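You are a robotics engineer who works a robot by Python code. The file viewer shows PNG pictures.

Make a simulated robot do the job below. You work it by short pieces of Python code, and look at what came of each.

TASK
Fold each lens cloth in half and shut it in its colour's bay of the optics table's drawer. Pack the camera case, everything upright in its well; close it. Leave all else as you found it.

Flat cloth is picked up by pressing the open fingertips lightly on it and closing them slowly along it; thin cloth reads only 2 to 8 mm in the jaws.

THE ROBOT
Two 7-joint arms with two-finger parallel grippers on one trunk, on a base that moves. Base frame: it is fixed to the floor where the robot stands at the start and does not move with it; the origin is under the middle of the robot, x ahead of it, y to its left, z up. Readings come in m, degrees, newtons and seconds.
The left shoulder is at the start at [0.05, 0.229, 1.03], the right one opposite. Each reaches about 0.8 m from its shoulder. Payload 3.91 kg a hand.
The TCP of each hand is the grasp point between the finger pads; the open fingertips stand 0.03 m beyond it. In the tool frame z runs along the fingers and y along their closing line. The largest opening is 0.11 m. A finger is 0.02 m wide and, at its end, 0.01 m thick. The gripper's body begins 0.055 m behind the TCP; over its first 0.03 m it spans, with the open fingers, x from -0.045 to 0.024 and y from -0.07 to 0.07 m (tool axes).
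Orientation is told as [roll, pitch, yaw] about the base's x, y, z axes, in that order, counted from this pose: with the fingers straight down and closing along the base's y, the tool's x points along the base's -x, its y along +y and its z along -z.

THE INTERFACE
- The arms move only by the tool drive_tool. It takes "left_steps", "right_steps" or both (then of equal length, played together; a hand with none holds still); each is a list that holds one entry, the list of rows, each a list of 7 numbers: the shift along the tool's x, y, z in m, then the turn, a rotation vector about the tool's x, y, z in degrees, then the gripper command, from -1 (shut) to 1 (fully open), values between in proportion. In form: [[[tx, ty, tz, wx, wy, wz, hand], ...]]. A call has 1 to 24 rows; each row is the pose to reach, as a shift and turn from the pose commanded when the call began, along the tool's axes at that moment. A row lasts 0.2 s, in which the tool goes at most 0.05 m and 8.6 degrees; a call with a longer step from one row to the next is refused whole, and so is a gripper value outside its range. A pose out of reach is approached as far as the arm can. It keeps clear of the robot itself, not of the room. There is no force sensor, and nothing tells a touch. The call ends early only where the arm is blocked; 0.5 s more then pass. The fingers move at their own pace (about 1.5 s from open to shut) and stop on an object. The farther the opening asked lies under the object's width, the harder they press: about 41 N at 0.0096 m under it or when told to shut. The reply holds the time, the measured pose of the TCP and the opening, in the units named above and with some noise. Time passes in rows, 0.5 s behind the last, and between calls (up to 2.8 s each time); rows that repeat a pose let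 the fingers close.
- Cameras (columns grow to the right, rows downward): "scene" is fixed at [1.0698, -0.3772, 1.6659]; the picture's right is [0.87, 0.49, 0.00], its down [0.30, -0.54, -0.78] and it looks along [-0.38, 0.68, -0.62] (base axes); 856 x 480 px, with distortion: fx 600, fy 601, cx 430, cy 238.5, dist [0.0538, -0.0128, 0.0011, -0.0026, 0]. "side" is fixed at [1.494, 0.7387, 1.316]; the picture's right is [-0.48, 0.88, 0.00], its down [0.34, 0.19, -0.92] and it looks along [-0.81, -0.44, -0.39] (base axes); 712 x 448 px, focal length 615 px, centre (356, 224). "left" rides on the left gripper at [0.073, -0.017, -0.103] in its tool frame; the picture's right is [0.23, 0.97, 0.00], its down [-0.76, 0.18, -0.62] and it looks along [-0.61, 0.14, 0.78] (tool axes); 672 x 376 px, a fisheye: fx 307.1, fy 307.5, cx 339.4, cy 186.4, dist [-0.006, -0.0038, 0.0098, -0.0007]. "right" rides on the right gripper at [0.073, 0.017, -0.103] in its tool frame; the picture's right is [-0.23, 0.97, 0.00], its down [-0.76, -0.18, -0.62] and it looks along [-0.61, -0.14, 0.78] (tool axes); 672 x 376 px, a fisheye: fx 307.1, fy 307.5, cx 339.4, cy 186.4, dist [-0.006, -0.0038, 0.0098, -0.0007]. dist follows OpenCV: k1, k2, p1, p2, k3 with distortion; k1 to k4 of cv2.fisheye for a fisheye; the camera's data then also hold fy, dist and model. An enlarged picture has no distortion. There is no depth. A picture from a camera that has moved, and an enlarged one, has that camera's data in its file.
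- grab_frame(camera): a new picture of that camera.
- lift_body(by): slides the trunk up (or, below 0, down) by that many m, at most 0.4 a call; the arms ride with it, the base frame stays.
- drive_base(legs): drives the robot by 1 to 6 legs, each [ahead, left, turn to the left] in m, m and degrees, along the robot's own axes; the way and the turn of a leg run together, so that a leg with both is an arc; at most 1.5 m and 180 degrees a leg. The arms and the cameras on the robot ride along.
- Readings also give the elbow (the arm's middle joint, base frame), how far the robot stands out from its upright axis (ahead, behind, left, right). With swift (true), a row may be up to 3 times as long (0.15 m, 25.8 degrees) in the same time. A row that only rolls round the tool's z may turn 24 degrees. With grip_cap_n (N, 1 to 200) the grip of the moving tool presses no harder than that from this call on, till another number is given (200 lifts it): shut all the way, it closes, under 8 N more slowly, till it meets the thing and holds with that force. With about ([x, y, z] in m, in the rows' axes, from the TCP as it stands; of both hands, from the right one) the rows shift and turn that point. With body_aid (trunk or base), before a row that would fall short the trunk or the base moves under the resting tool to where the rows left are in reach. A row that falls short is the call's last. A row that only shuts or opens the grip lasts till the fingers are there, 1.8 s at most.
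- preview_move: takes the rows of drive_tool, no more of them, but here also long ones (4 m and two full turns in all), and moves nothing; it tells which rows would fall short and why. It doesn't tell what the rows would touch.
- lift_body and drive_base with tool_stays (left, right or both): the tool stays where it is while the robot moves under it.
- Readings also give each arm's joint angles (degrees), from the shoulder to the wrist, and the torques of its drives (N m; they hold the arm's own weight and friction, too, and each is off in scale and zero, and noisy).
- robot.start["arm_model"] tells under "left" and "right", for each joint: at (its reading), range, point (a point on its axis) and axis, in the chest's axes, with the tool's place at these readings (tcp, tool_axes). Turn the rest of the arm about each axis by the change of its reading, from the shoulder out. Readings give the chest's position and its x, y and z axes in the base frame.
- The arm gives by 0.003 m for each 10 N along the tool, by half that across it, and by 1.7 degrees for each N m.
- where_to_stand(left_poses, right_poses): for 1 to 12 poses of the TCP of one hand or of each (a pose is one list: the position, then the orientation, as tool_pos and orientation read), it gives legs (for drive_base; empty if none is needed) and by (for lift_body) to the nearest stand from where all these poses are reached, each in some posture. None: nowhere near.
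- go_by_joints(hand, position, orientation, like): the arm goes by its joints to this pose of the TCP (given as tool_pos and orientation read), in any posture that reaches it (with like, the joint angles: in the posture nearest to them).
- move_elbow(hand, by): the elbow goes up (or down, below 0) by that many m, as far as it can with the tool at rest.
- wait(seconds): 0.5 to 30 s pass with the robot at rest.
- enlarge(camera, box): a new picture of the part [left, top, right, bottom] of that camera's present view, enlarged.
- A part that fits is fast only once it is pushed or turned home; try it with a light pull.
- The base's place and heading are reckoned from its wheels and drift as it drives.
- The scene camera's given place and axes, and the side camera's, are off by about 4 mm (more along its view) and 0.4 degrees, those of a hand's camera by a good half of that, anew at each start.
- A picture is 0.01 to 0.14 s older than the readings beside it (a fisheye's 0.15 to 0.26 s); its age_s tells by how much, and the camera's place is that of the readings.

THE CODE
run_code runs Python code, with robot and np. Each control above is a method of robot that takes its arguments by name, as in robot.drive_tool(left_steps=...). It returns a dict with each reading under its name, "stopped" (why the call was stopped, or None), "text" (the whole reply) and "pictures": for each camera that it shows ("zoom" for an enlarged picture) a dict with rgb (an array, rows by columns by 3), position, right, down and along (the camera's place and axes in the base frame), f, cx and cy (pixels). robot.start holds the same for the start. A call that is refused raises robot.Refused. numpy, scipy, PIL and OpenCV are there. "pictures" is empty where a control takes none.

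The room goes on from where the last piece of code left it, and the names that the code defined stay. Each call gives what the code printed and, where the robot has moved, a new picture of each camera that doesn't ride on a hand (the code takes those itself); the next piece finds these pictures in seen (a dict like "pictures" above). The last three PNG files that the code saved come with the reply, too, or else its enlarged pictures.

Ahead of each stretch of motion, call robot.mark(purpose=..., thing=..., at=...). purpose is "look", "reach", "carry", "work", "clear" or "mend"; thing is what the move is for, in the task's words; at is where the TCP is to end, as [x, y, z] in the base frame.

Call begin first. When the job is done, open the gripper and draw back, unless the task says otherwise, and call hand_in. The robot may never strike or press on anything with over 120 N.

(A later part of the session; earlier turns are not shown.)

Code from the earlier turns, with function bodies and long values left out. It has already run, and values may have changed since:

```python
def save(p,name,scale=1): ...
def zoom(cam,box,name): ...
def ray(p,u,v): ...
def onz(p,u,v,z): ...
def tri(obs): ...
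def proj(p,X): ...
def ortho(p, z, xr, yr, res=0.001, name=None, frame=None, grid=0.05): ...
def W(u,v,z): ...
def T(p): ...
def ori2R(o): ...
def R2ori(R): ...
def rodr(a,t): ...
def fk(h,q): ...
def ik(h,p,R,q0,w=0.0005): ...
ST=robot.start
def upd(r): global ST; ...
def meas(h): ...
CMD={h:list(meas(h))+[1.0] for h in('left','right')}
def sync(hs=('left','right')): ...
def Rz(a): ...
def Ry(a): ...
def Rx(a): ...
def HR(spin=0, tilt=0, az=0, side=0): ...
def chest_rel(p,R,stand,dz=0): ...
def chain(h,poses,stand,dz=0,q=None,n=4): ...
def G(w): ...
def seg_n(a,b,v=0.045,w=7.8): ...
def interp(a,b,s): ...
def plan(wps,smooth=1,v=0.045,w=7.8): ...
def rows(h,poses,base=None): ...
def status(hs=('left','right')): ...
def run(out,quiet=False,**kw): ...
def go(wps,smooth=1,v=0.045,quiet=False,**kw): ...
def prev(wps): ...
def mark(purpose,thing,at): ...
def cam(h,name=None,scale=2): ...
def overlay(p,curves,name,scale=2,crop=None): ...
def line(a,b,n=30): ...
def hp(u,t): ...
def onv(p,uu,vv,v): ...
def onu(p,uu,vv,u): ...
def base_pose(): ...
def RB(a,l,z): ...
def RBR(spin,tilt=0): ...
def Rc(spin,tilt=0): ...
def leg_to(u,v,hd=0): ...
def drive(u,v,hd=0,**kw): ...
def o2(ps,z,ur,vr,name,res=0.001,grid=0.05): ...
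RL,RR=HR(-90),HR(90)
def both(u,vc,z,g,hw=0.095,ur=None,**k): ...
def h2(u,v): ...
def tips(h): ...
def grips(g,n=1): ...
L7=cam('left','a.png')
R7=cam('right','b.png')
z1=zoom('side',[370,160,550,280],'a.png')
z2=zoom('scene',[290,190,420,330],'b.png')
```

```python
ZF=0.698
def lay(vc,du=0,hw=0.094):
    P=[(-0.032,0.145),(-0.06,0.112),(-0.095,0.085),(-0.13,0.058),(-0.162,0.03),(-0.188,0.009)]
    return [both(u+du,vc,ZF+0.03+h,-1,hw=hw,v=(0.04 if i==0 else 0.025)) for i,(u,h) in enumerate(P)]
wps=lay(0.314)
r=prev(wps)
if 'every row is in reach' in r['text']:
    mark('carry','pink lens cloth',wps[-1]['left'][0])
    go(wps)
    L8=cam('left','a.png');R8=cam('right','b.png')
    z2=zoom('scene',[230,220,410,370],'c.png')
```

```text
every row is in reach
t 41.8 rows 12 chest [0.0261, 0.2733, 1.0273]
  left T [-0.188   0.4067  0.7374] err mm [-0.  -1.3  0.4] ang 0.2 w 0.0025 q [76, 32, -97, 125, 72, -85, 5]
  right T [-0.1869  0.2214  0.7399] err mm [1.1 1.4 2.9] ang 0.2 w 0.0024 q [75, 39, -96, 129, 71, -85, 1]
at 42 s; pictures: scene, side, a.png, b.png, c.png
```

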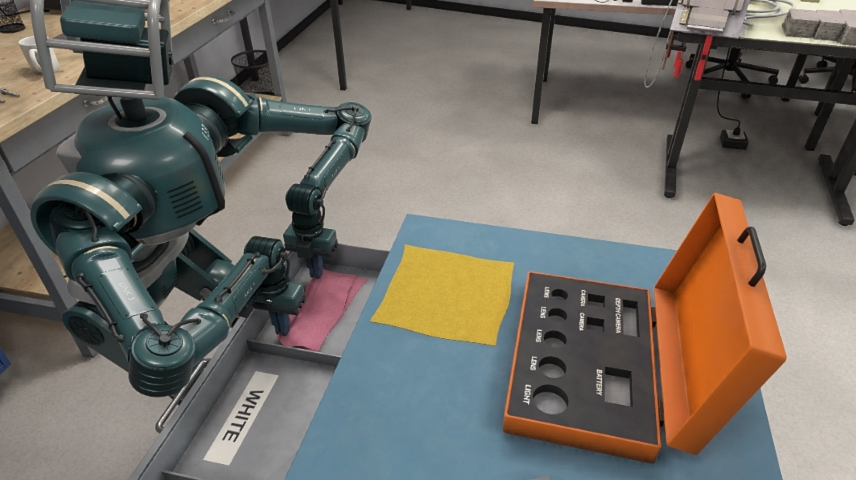

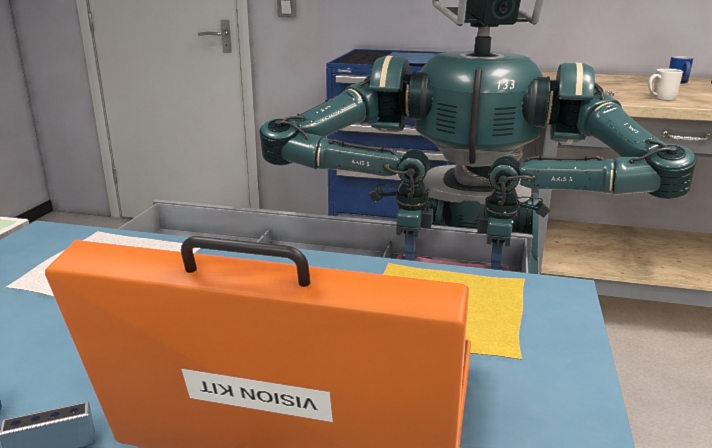

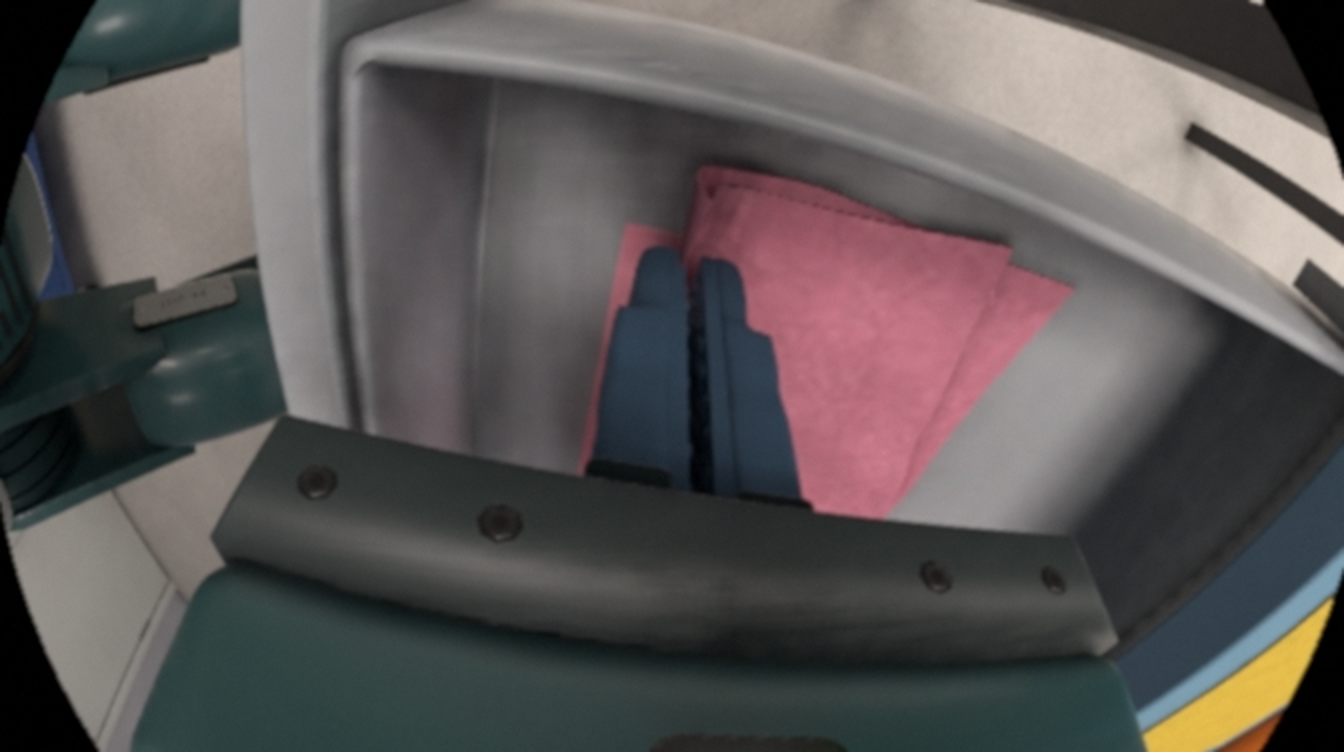

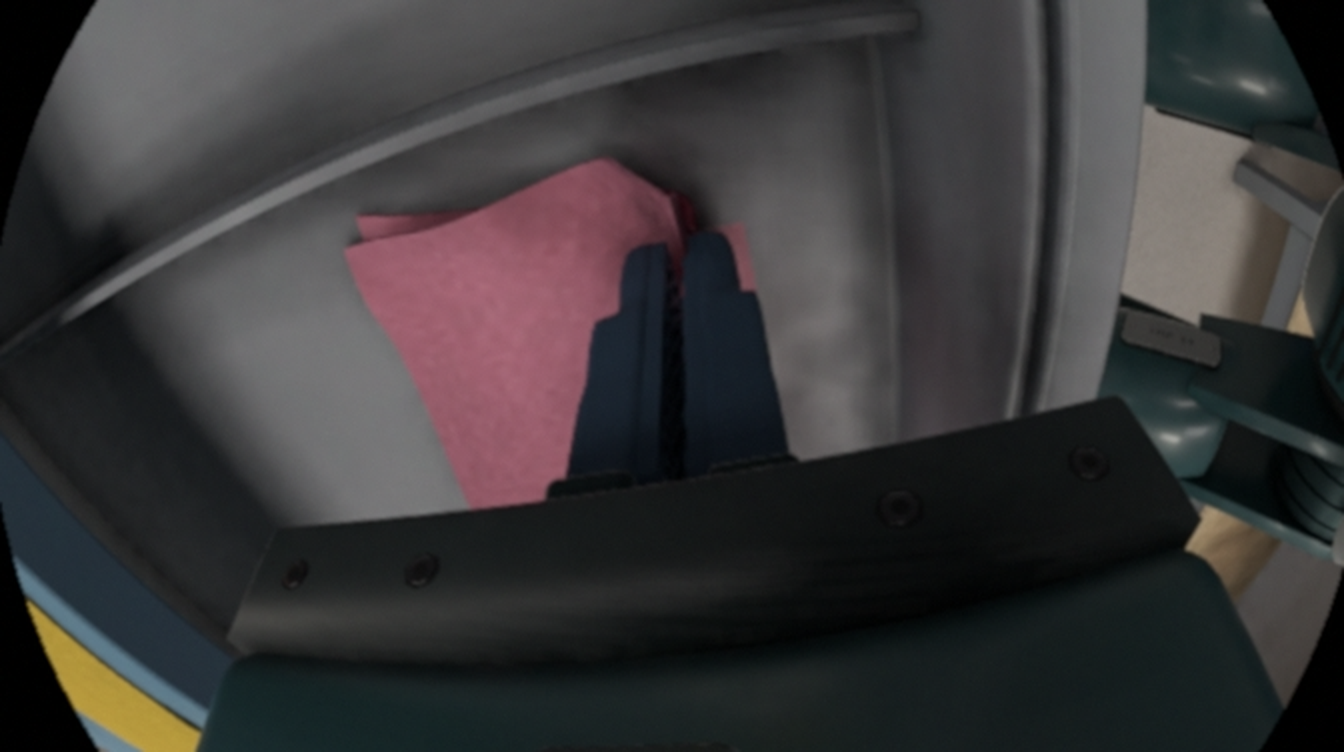

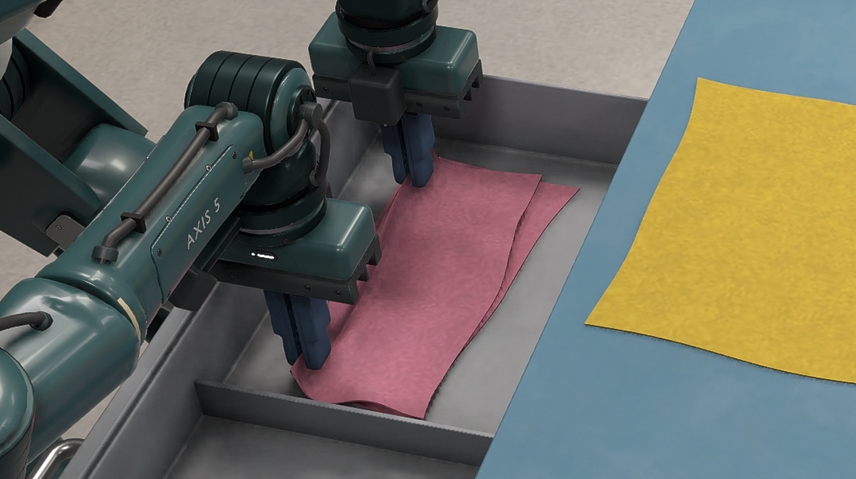

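```python
mark('clear','pink lens cloth',W(-0.19,0.408,0.775))
go([both(-0.195,0.314,ZF+0.042,G(0.025),hw=0.094,n=3),both(-0.195,0.314,ZF+0.055,G(0.025),hw=0.094),both(-0.175,0.314,ZF+0.085,G(0.025),hw=0.094)])
L8=cam('left','a.png');R8=cam('right')
z2=zoom('scene',[230,220,410,370],'c.png')
o2([L8,R8],0.702,(-0.26,0.0),(0.15,0.48),'b.png',res=0.0005)
```

```text
t 43.9 rows 5 chest [0.0262, 0.2733, 1.0273]
  left T [-0.1746  0.4082  0.7801] err mm [ 0.4  0.2 -2.9] ang 0.2 w 0.0247 q [81, 33, -92, 126, 80, -88, 3]
  right T [-0.1763  0.2203  0.7846] err mm [-1.3  0.3  1.6] ang 0.2 w 0.0253 q [80, 40, -91, 129, 79, -89, 0]
at 44 s; pictures: scene, side, a.png, c.png, b.png
```

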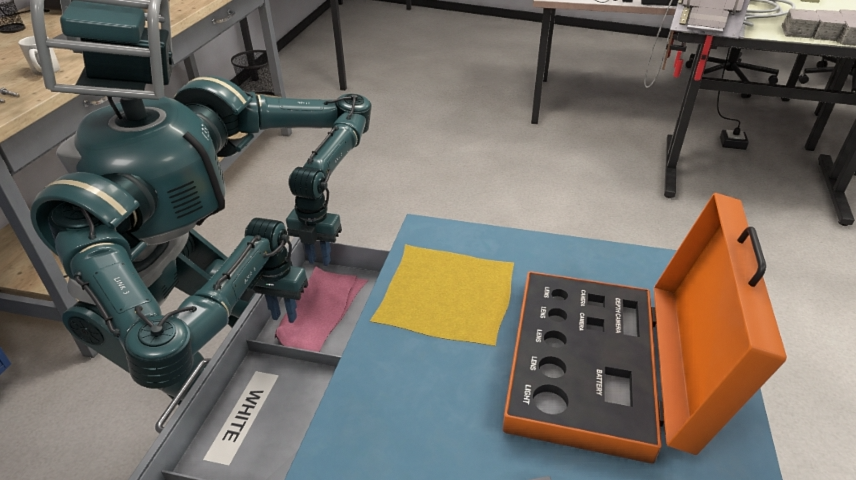

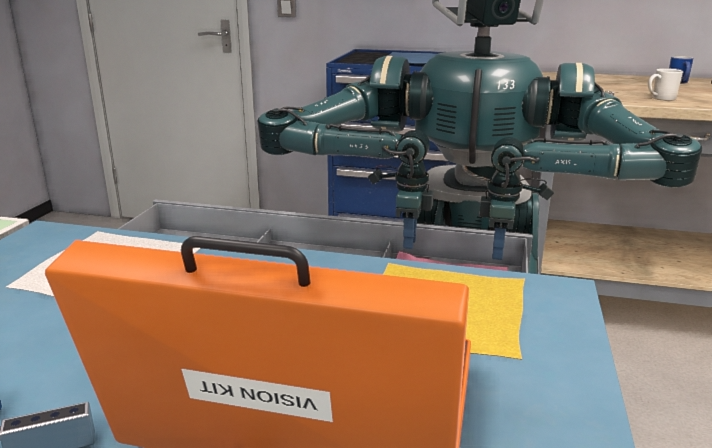

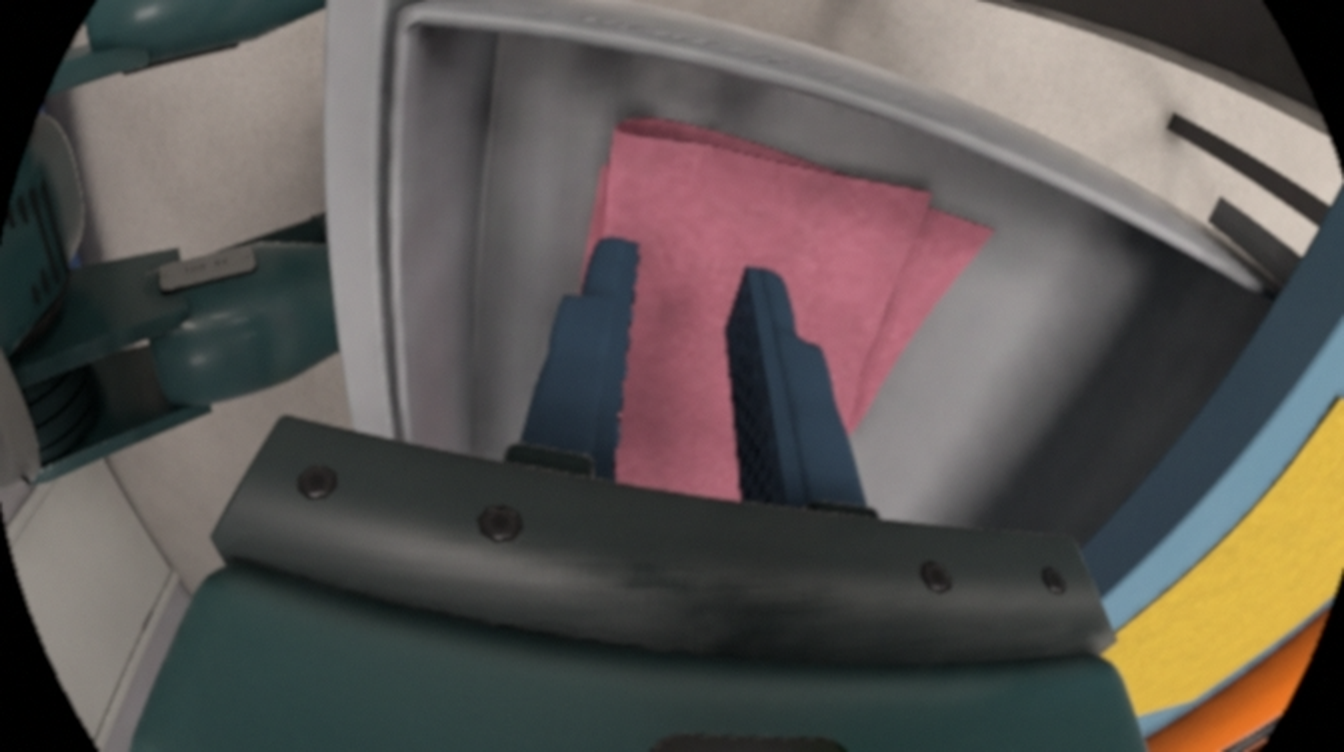

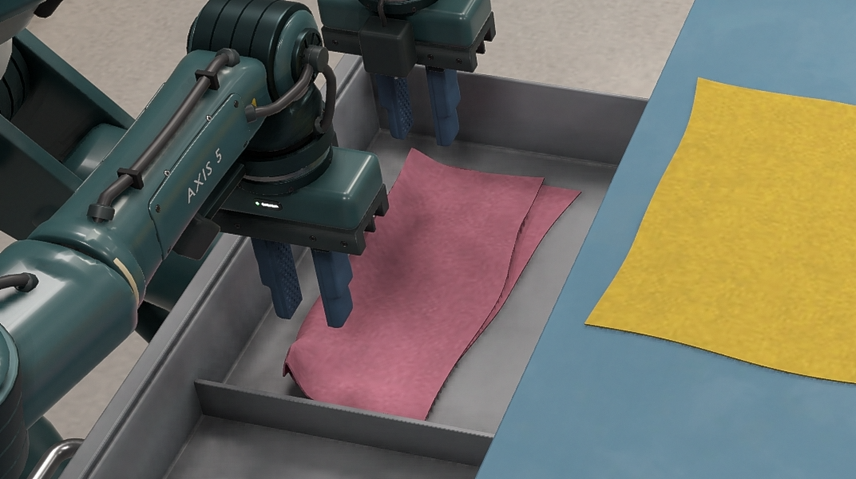

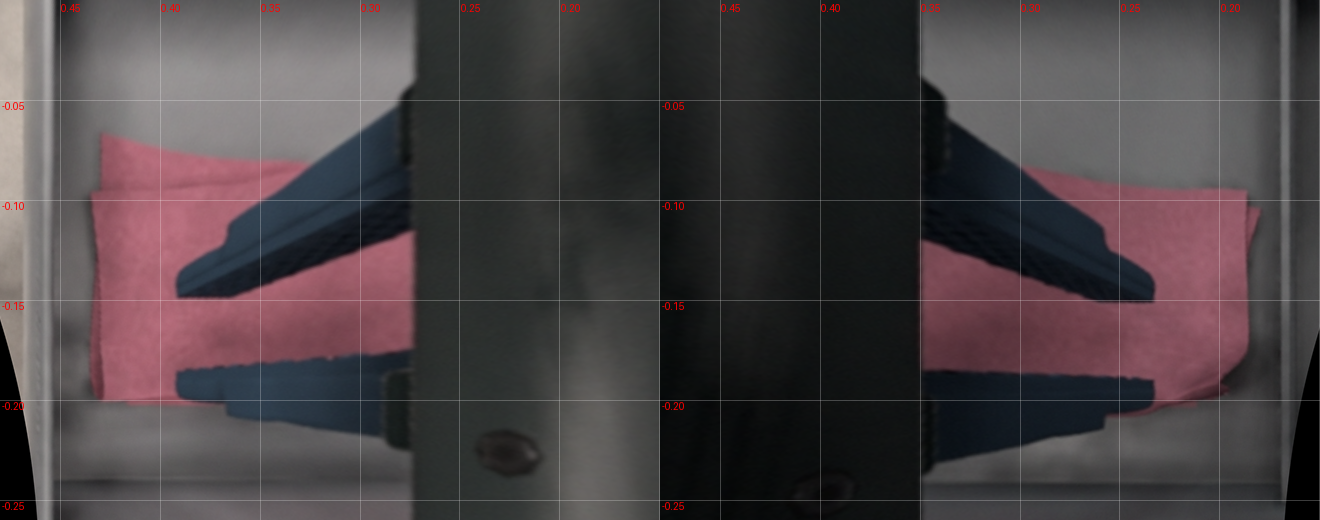

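```python
sync()
mark('work','pink lens cloth',W(-0.11,0.412,0.731))
tq=np.array(ST['left_joint torques'])
go([{'left':(W(-0.135,0.412,0.745),RL,G(0.004)),'n':3},{'left':(W(-0.135,0.412,0.7305),RL,G(0.004)),'n':2}],smooth=0)
print(np.array(ST['left_joint torques'])-tq)
L9=cam('left','a.png')
```

```text
t 46.1 rows 5 chest [0.0262, 0.2733, 1.0273]
  left T [-0.1355  0.4124  0.7326] err mm [-0.5  0.4  2.1] ang 0.2 w 0.004 q [76, 32, -95, 116, 74, -84, -5]
[ 1.02  0.51  0.38  0.65  0.05 -0.07  0.  ]
at 46 s; pictures: scene, side, a.png
```

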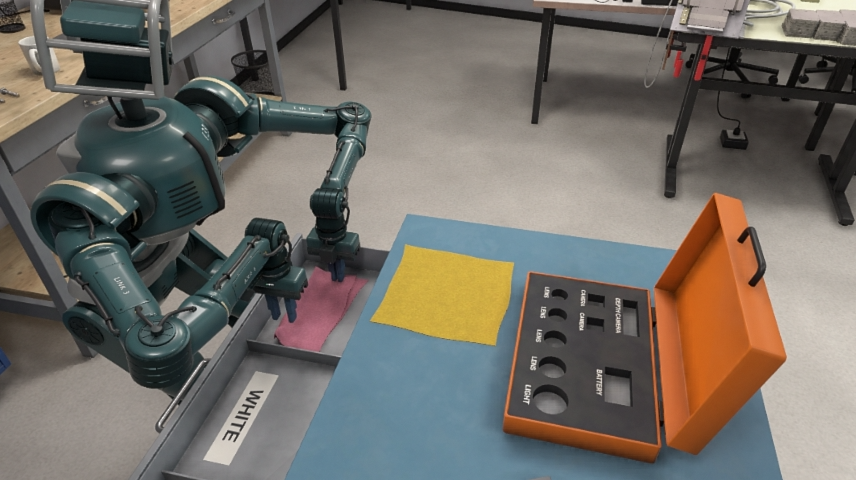

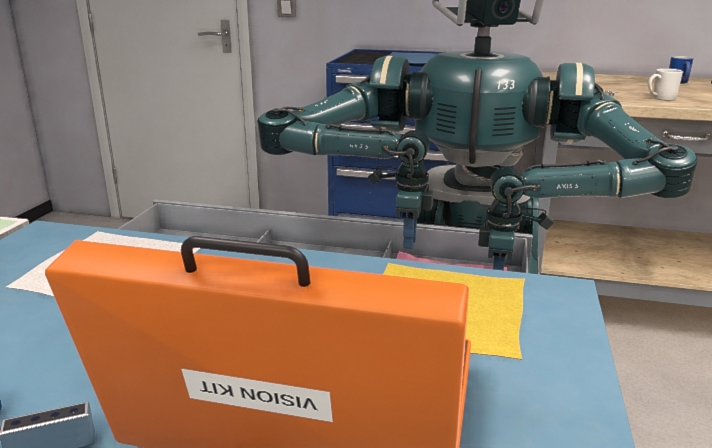

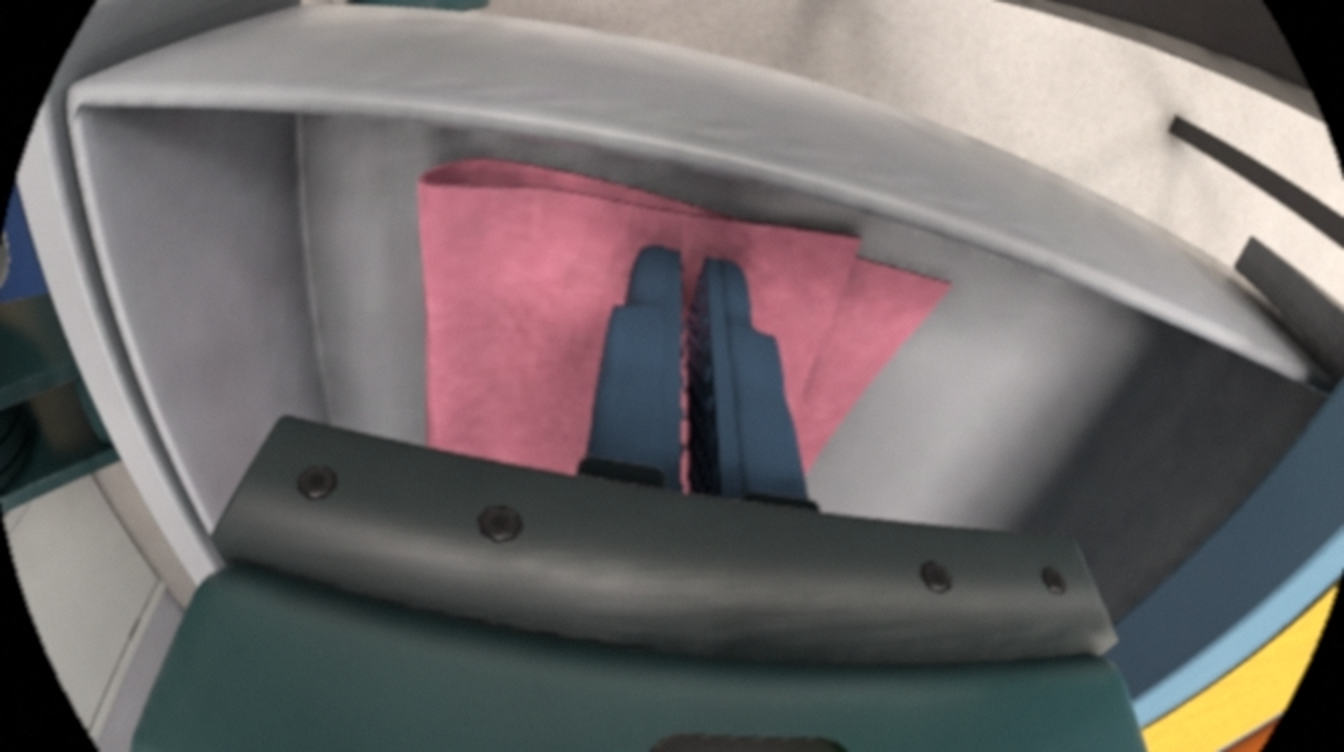

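```python
tq=np.array(ST['left_joint torques'])
go([{'left':(W(-0.134,0.412,0.728),RL,None),'n':1},{'left':(W(-0.111,0.411,0.728),RL,None),'n':4}],smooth=0)
print(np.array(ST['left_joint torques'])-tq)
L9=cam('left','a.png')
z2=zoom('scene',[230,220,410,370],'c.png')
```

```text
t 47.6 rows 5 chest [0.0278, 0.2715, 1.0307]
  left T [-0.1092  0.4104  0.7322] err mm [ 1.8 -0.6  4.2] ang 0.1 w 0.004 q [77, 31, -96, 110, 75, -82, -9]
[ 0.46 -0.76  0.23 -0.46 -0.06  0.08  0.  ]
at 48 s; pictures: scene, side, a.png, c.png
```

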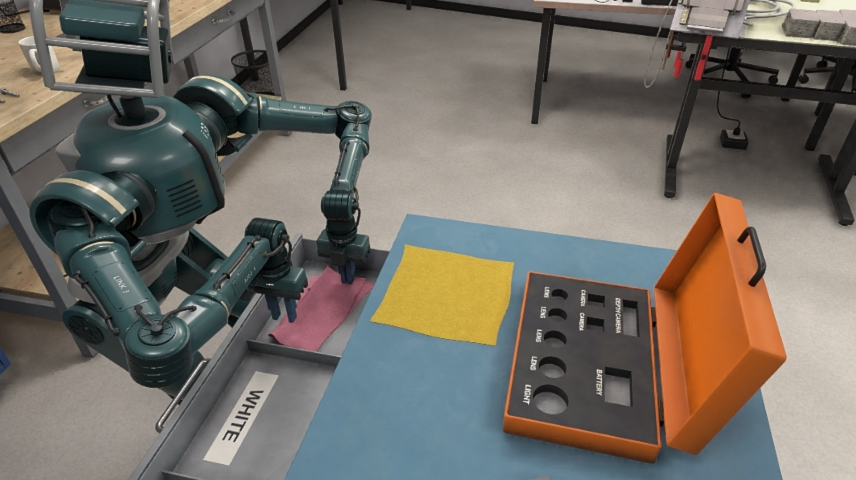

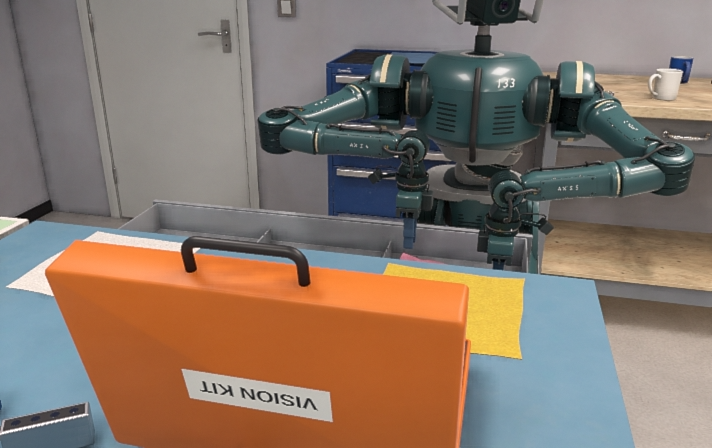

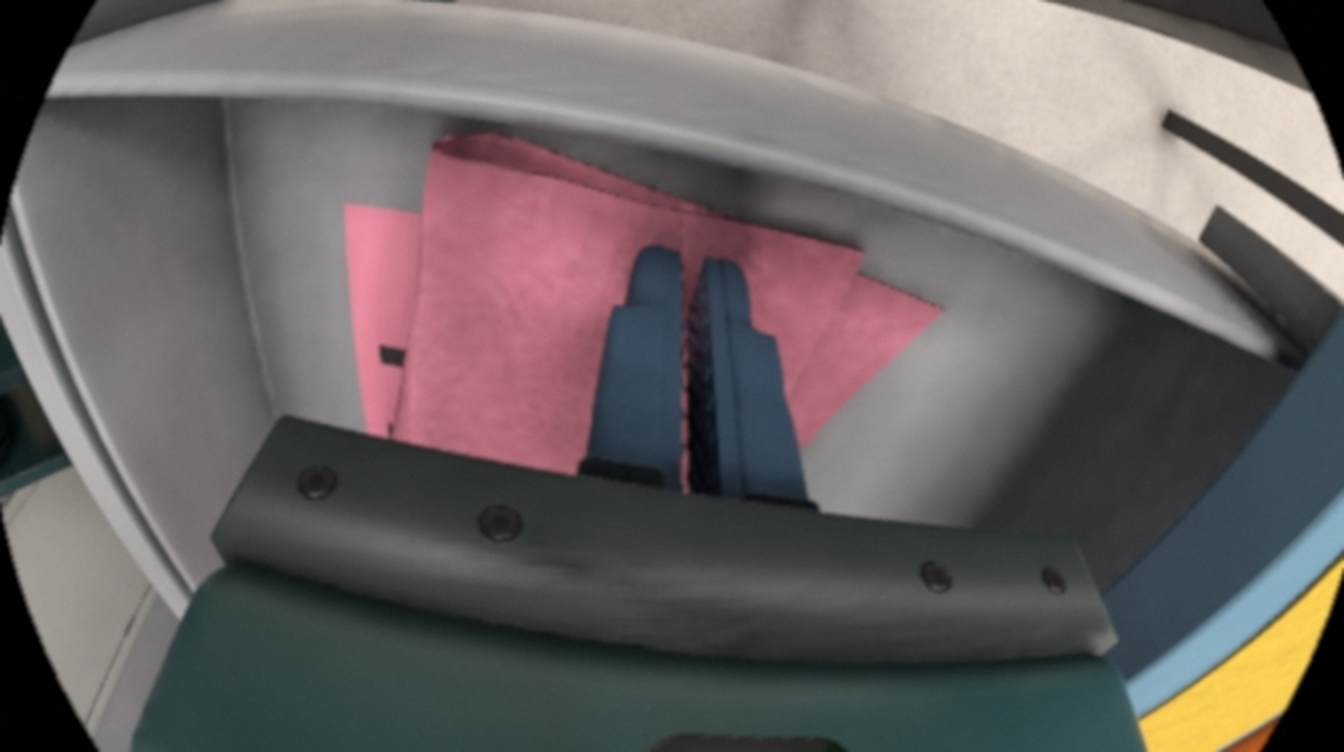

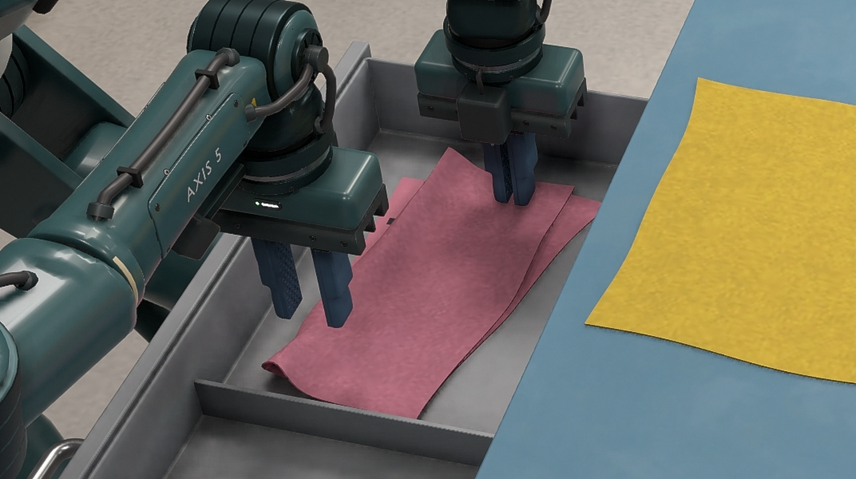

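```python
a=T(onz(L9,*h2(865,252),0.702));b=T(onz(L9,*h2(944,311),0.701));print(a,b,np.linalg.norm(a-b))
for n,p,uv in [('nl',L7,(864,93)),('fl',L7,(1214,263)),('nr',R7,(516,129)),('fr',R7,(153,273))]:
    print(n,T(onz(p,*h2(*uv),0.8015)))
mark('clear','pink lens cloth',W(-0.04,0.425,0.89))
go([dict(left=(W(-0.109,0.411,0.76),RL,G(0.004)),right=(W(-0.16,0.222,0.80),RR,G(0.03))),both(-0.10,0.325,0.86,G(0.04)),both(-0.02,0.33,0.89,G(0.04))])
mark('reach','yellow lens cloth',W(0.152,0.425,0.83))
drive(-0.455,0.33)
La=cam('left');Ra=cam('right')
o2([La,Ra],0.8015,(-0.05,0.35),(0.12,0.55),'a.png',res=0.0007)
z2=zoom('scene',[230,220,410,370],'c.png')
```

```text
[-0.0665  0.4307  0.702 ] [-0.0369  0.4198  0.701 ] 0.03160009770481679
nl [0.0246 0.4573 0.8015]
fl [0.28   0.4501 0.8015]
nr [0.0164 0.2063 0.8015]
fr [0.2718 0.1994 0.8015]
t 49.3 rows 6 chest [0.0279, 0.2714, 1.031]
  left T [-0.0192  0.4237  0.8941] err mm [ 0.8 -1.3  4.1] ang 0.3 w 0.0401 q [92, 28, -84, 93, 92, -97, -25]
  right T [-0.0167  0.2349  0.8879] err mm [ 3.3 -0.1 -2.1] ang 0.4 w 0.04 q [91, 28, -83, 92, 91, -98, -26]
drive None t 50.5 base T [-0.4506  0.3333  0.    ] hd 0.1 chest [0.0688, 0.2854, 1.0309]
at 50 s; pictures: scene, side, a.png, c.png
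```

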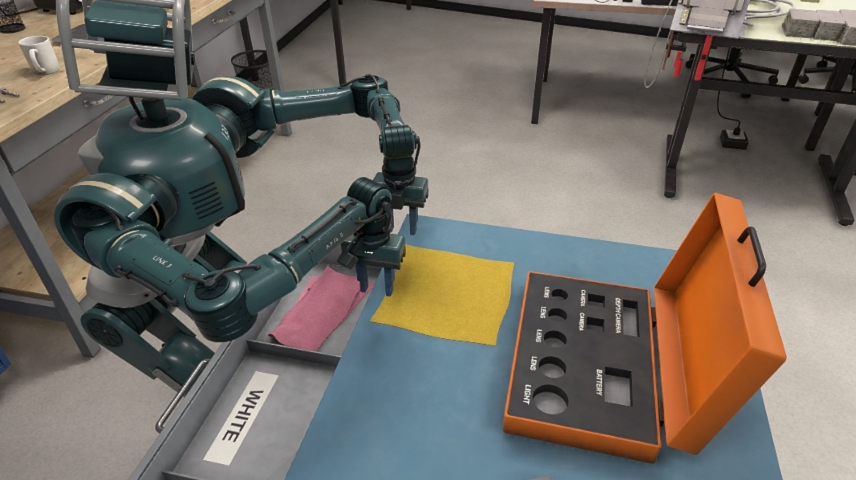

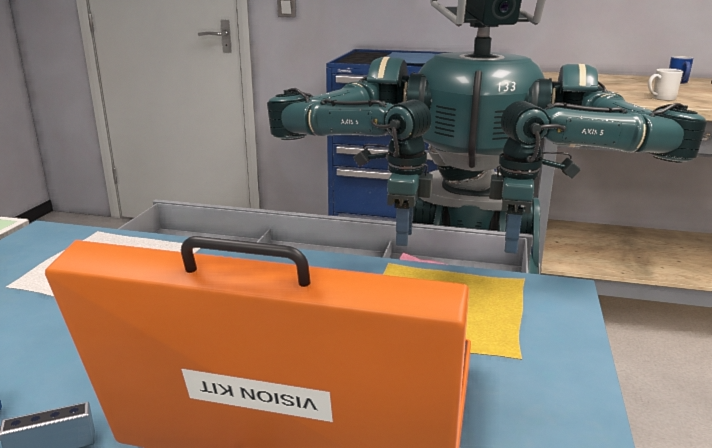

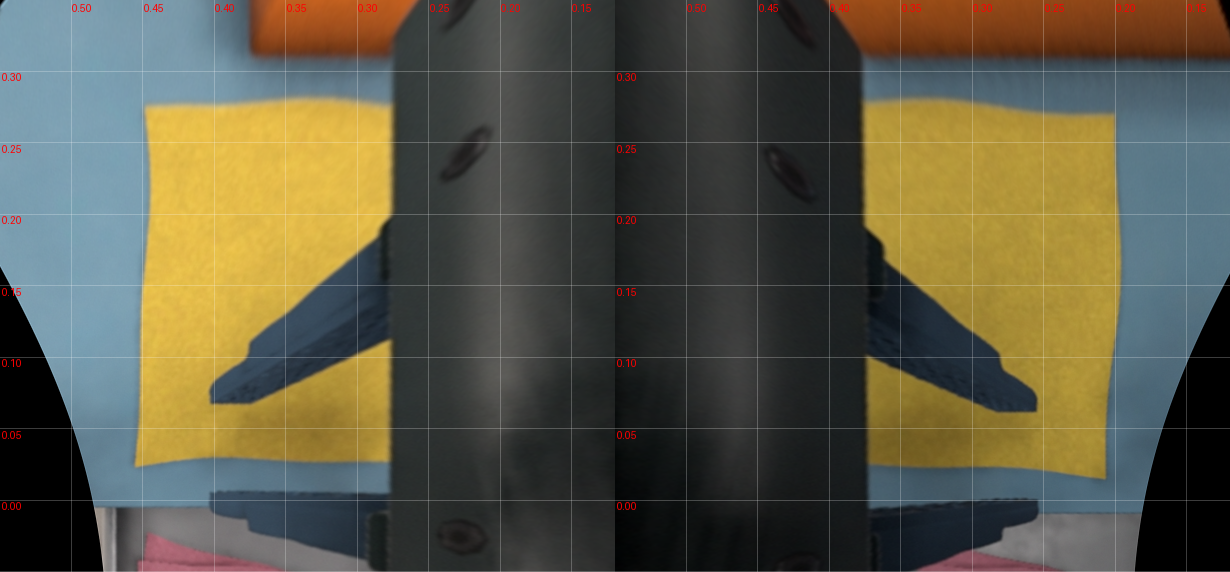

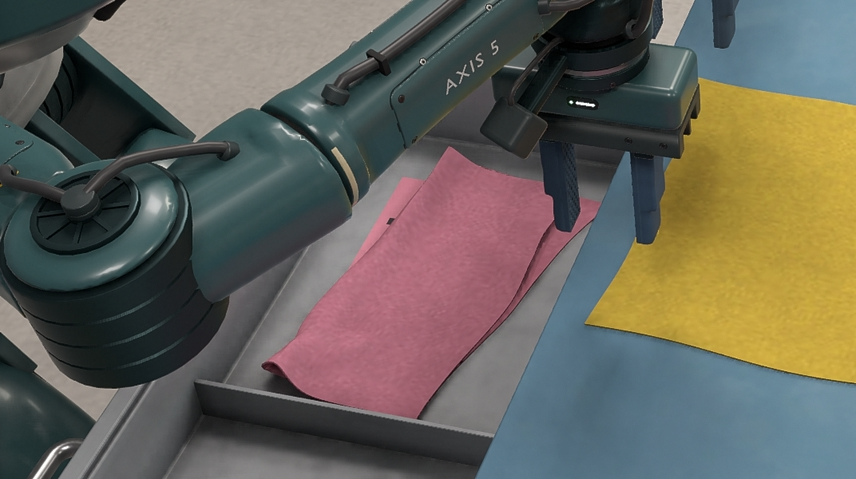

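```python
r=robot.grab_frame(camera='left'); print(list(r.keys())); 
def avg(n=6):
    rs=[robot.grab_frame(camera='side') for _ in range(n)]
    return rs
rs=avg(4)
for r in rs: print(r.get('left_tool_pos'),r.get('left_orientation'),r.get('chest position'))
go([dict(both(0.150,0.324,0.845,G(0.04),hw=0.098,ur=0.1445),n=4)])
Lb=cam('left');Rb=cam('right')
o2([Lb,Rb],0.8015,(-0.05,0.35),(0.12,0.55),'a.png',res=0.0007)
print(ST['left_orientation'],ST['right_orientation'],R2ori(RL),R2ori(RR))
```

```text
['stopped', 'text', 'taken', 'pictures']
None None None
None None None
None None None
None None None
t 51.7 rows 4 chest [0.0687, 0.2854, 1.0309]
  left T [0.1493 0.4224 0.8484] err mm [-0.7  0.4  3.4] ang 0.4 w 0.0401 q [89, 11, -85, 51, 86, -93, -50]
  right T [0.1416 0.2294 0.8447] err mm [-2.9  3.4 -0.3] ang 0.4 w 0.04 q [88, 15, -84, 56, 86, -93, -49]
[0.0, -0.2, -74.5] [-0.1, -0.4, 105.3] [  0.    0.  -74.8] [  0.    0.  105.2]
at 52 s; pictures: scene, side, a.png
```

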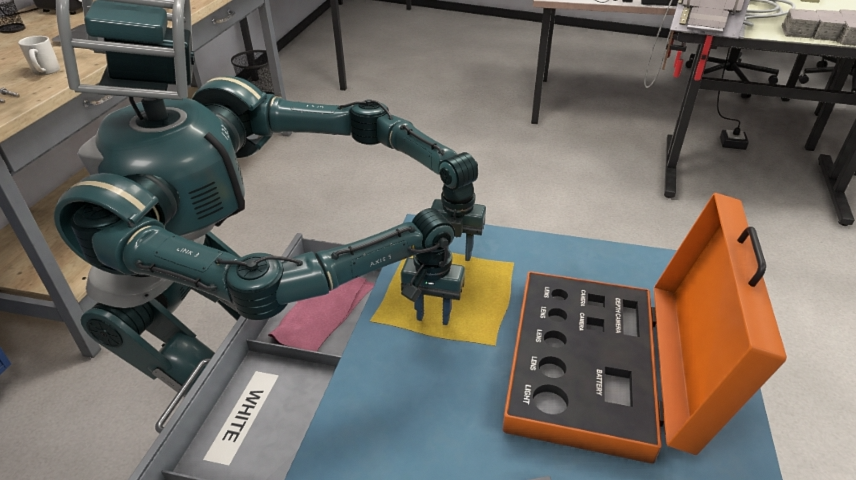

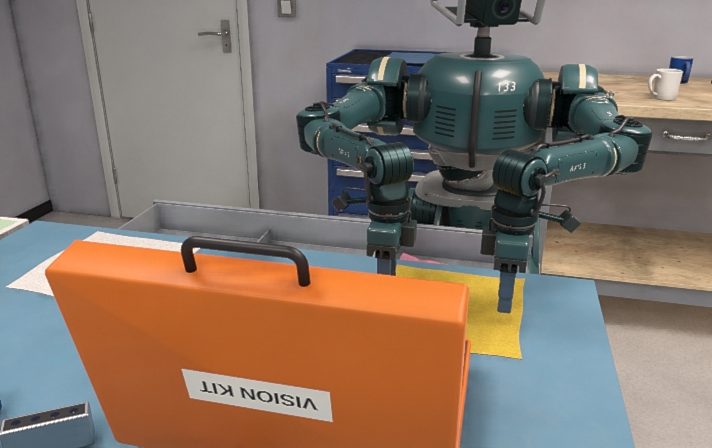

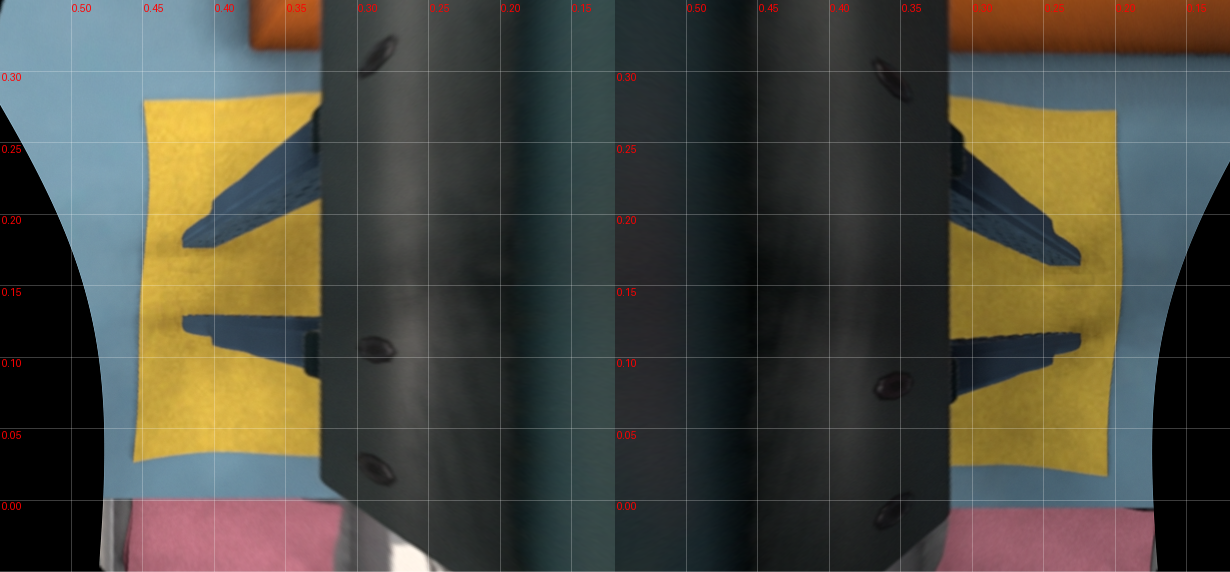

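```python
def dW(du,dv,dz): return W(du,dv,dz)-W(0,0,0)
def rel(h,du=0,dv=0,dz=0,R=None,g=None): return (CMD[h][0]+dW(du,dv,dz),R,g)
tq0={h:np.array(ST[h+'_joint torques']) for h in('left','right')}
go([dict(left=rel('left',0.002,0,-0.011),right=rel('right',0.0055,-0.004,-0.01)),dict(left=rel('left',0.002,0,-0.0205),right=rel('right',0.0055,-0.004,-0.019),n=2)],smooth=0)
for h in tq0: print(np.array(ST[h+'_joint torques'])-tq0[h])
print(ST['left_orientation'],ST['right_orientation'])
```

```text
t 52.6 rows 3 chest [0.0679, 0.2864, 1.0302]
  left T [0.1519 0.4222 0.8308] err mm [-0.1  0.2  6.3] ang 0.5 w 0.0401 q [87, 10, -85, 50, 85, -91, -51]
  right T [0.1484 0.2244 0.832 ] err mm [-1.6  2.4  6. ] ang 0.5 w 0.04 q [86, 14, -84, 54, 84, -91, -50]
[-4.94 -1.02 -1.35 -0.23  0.14 -0.05 -0.07]
[-5.61 -0.14 -2.68 -0.73 -0.16 -0.1  -0.11]
[0.5, 0.0, -74.7] [-0.3, -0.3, 105.4]
at 53 s; pictures: scene, side
```

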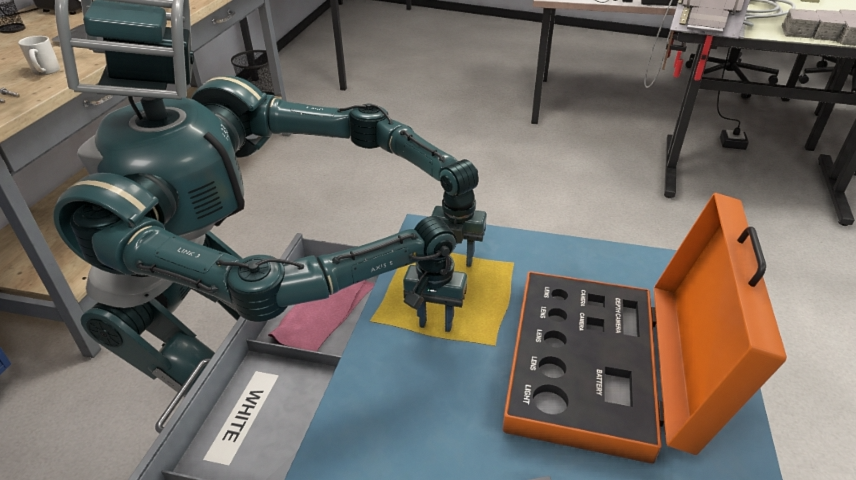

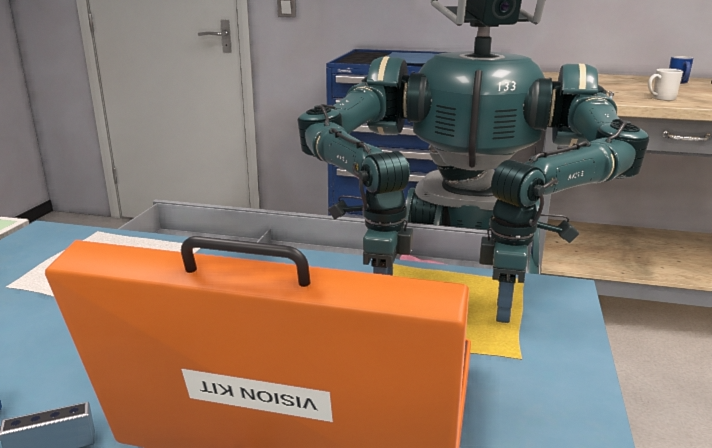

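```python
mark('work','yellow lens cloth',W(0.152,0.422,0.83))
go([grips(-1,4)],smooth=0,grip_cap_n=25)
Lc=cam('left','b.png');Rc_=cam('right','c.png')
o2([Lc,Rc_],0.8015,(-0.05,0.35),(0.12,0.55),'a.png',res=0.0007)
```

```text
t 59.8 rows 4 chest [0.067, 0.2856, 1.0269]
  left T [0.1507 0.4215 0.8324] err mm [-1.3 -0.5  7.9] ang 0.2 w 0.0025 q [88, 10, -88, 49, 88, -90, -51]
  right T [0.1471 0.2251 0.8305] err mm [-2.9  3.1  4.5] ang 0.2 w 0.0007 q [88, 14, -87, 54, 87, -91, -50]
at 60 s; pictures: scene, side, b.png, c.png, a.png
```

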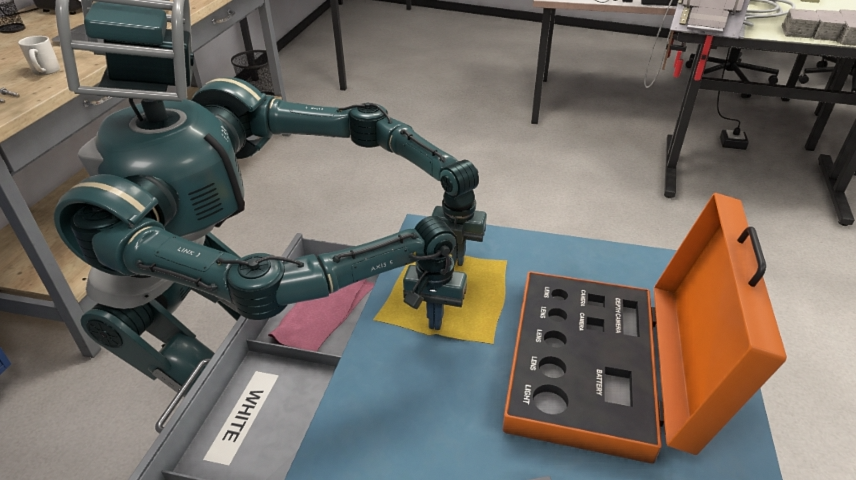

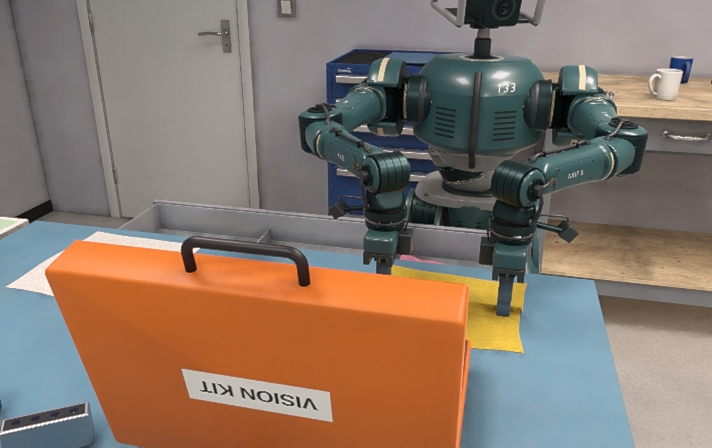

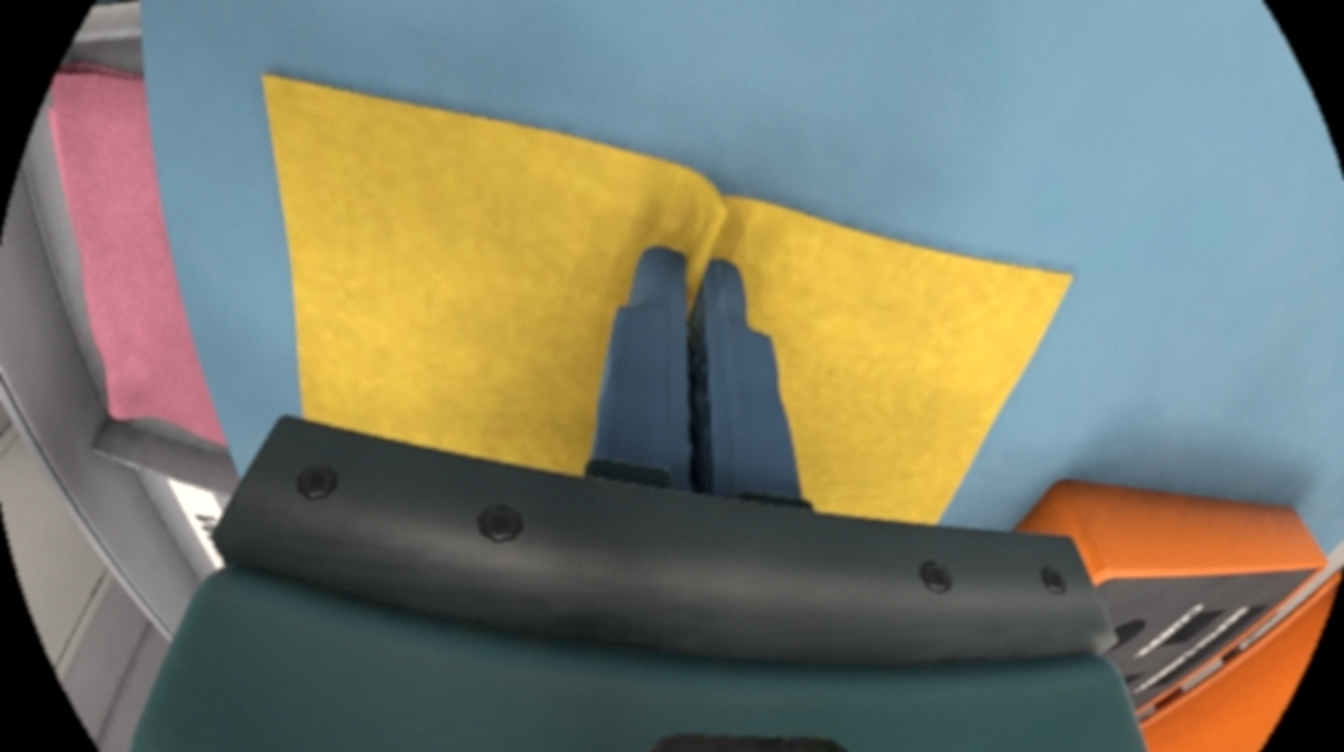

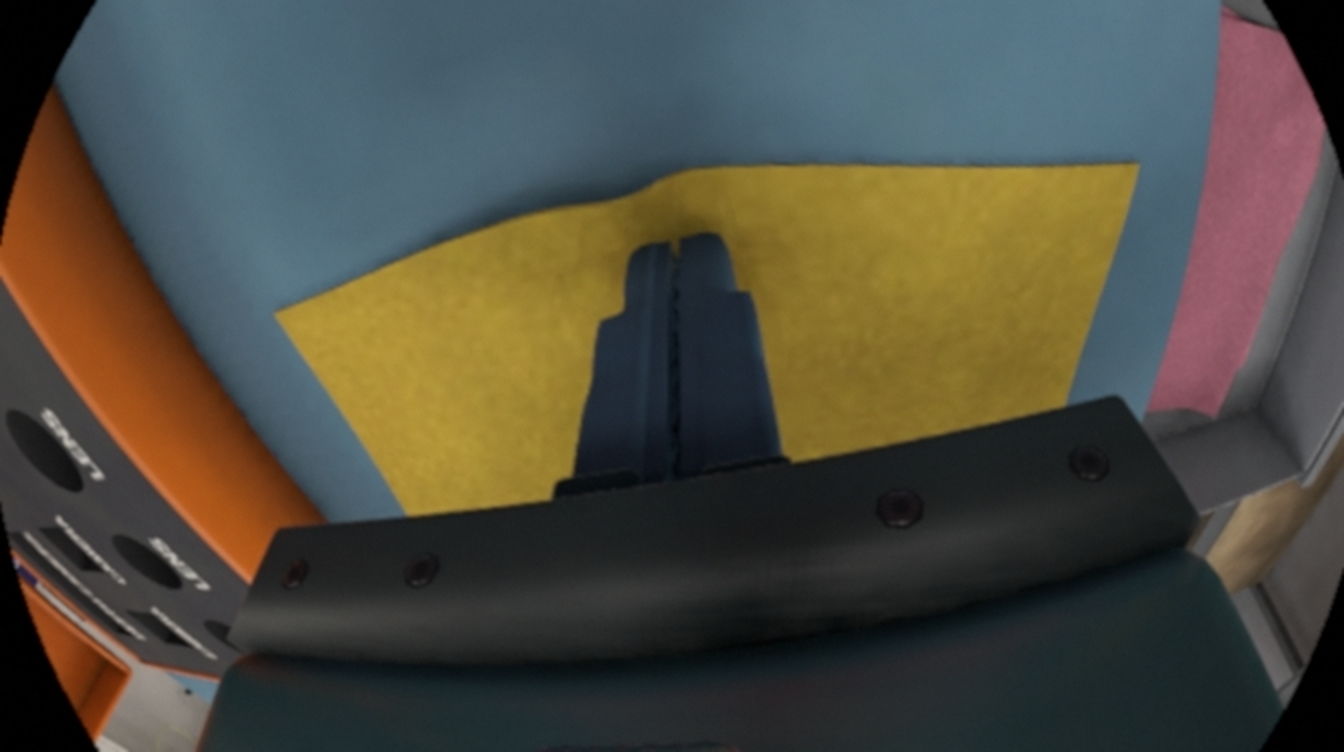

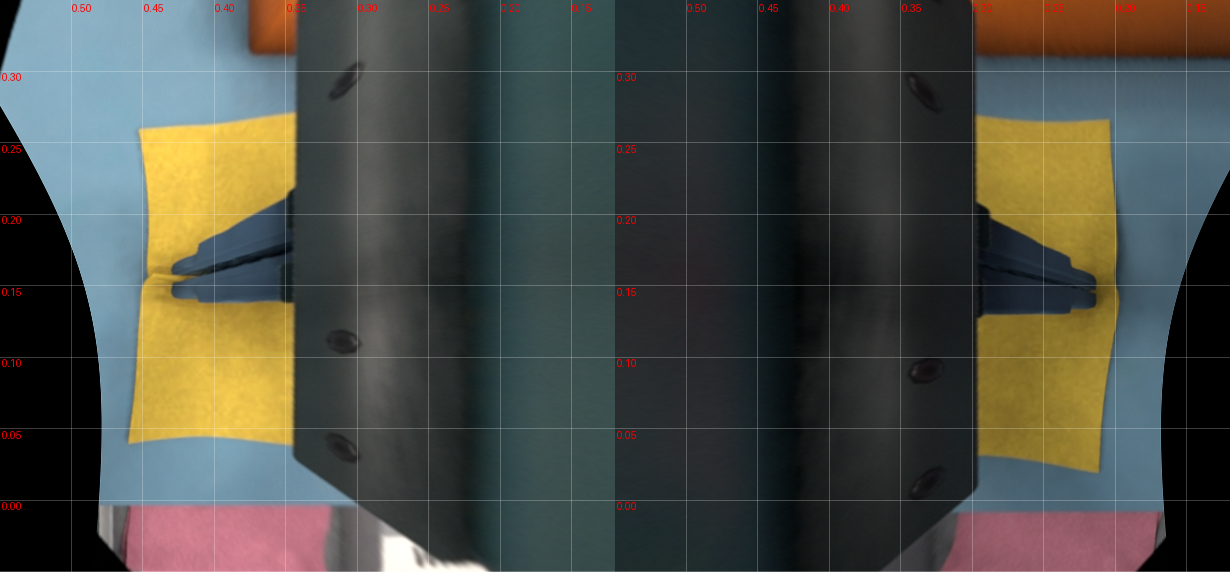

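```python
mark('mend','yellow lens cloth',W(0.144,0.225,0.83))
go([dict(right=rel('right',-0.001,0,0.014)),dict(right=rel('right',-0.003,0,0.014,g=G(0.06)),n=1),dict(right=rel('right',-0.003,0,0.014,g=G(0.06)),n=1),dict(right=rel('right',-0.003,0,0.0,g=G(0.06)),n=3)],smooth=0)
print(np.array(ST['right_joint torques'])-tq0['right'],ST['right_orientation'])
Rc_=cam('right','c.png')
```

```text
t 61.3 rows 6 chest [0.0671, 0.2855, 1.0271]
  right T [0.1448 0.2241 0.8312] err mm [-2.2  2.1  5.2] ang 0.1 w 0.0594 q [87, 15, -86, 55, 86, -91, -50]
[-5.8  -1.15 -1.95 -0.61 -0.14  0.48 -0.05] [-0.1, 0.0, 105.3]
at 61 s; pictures: scene, side, c.png
```

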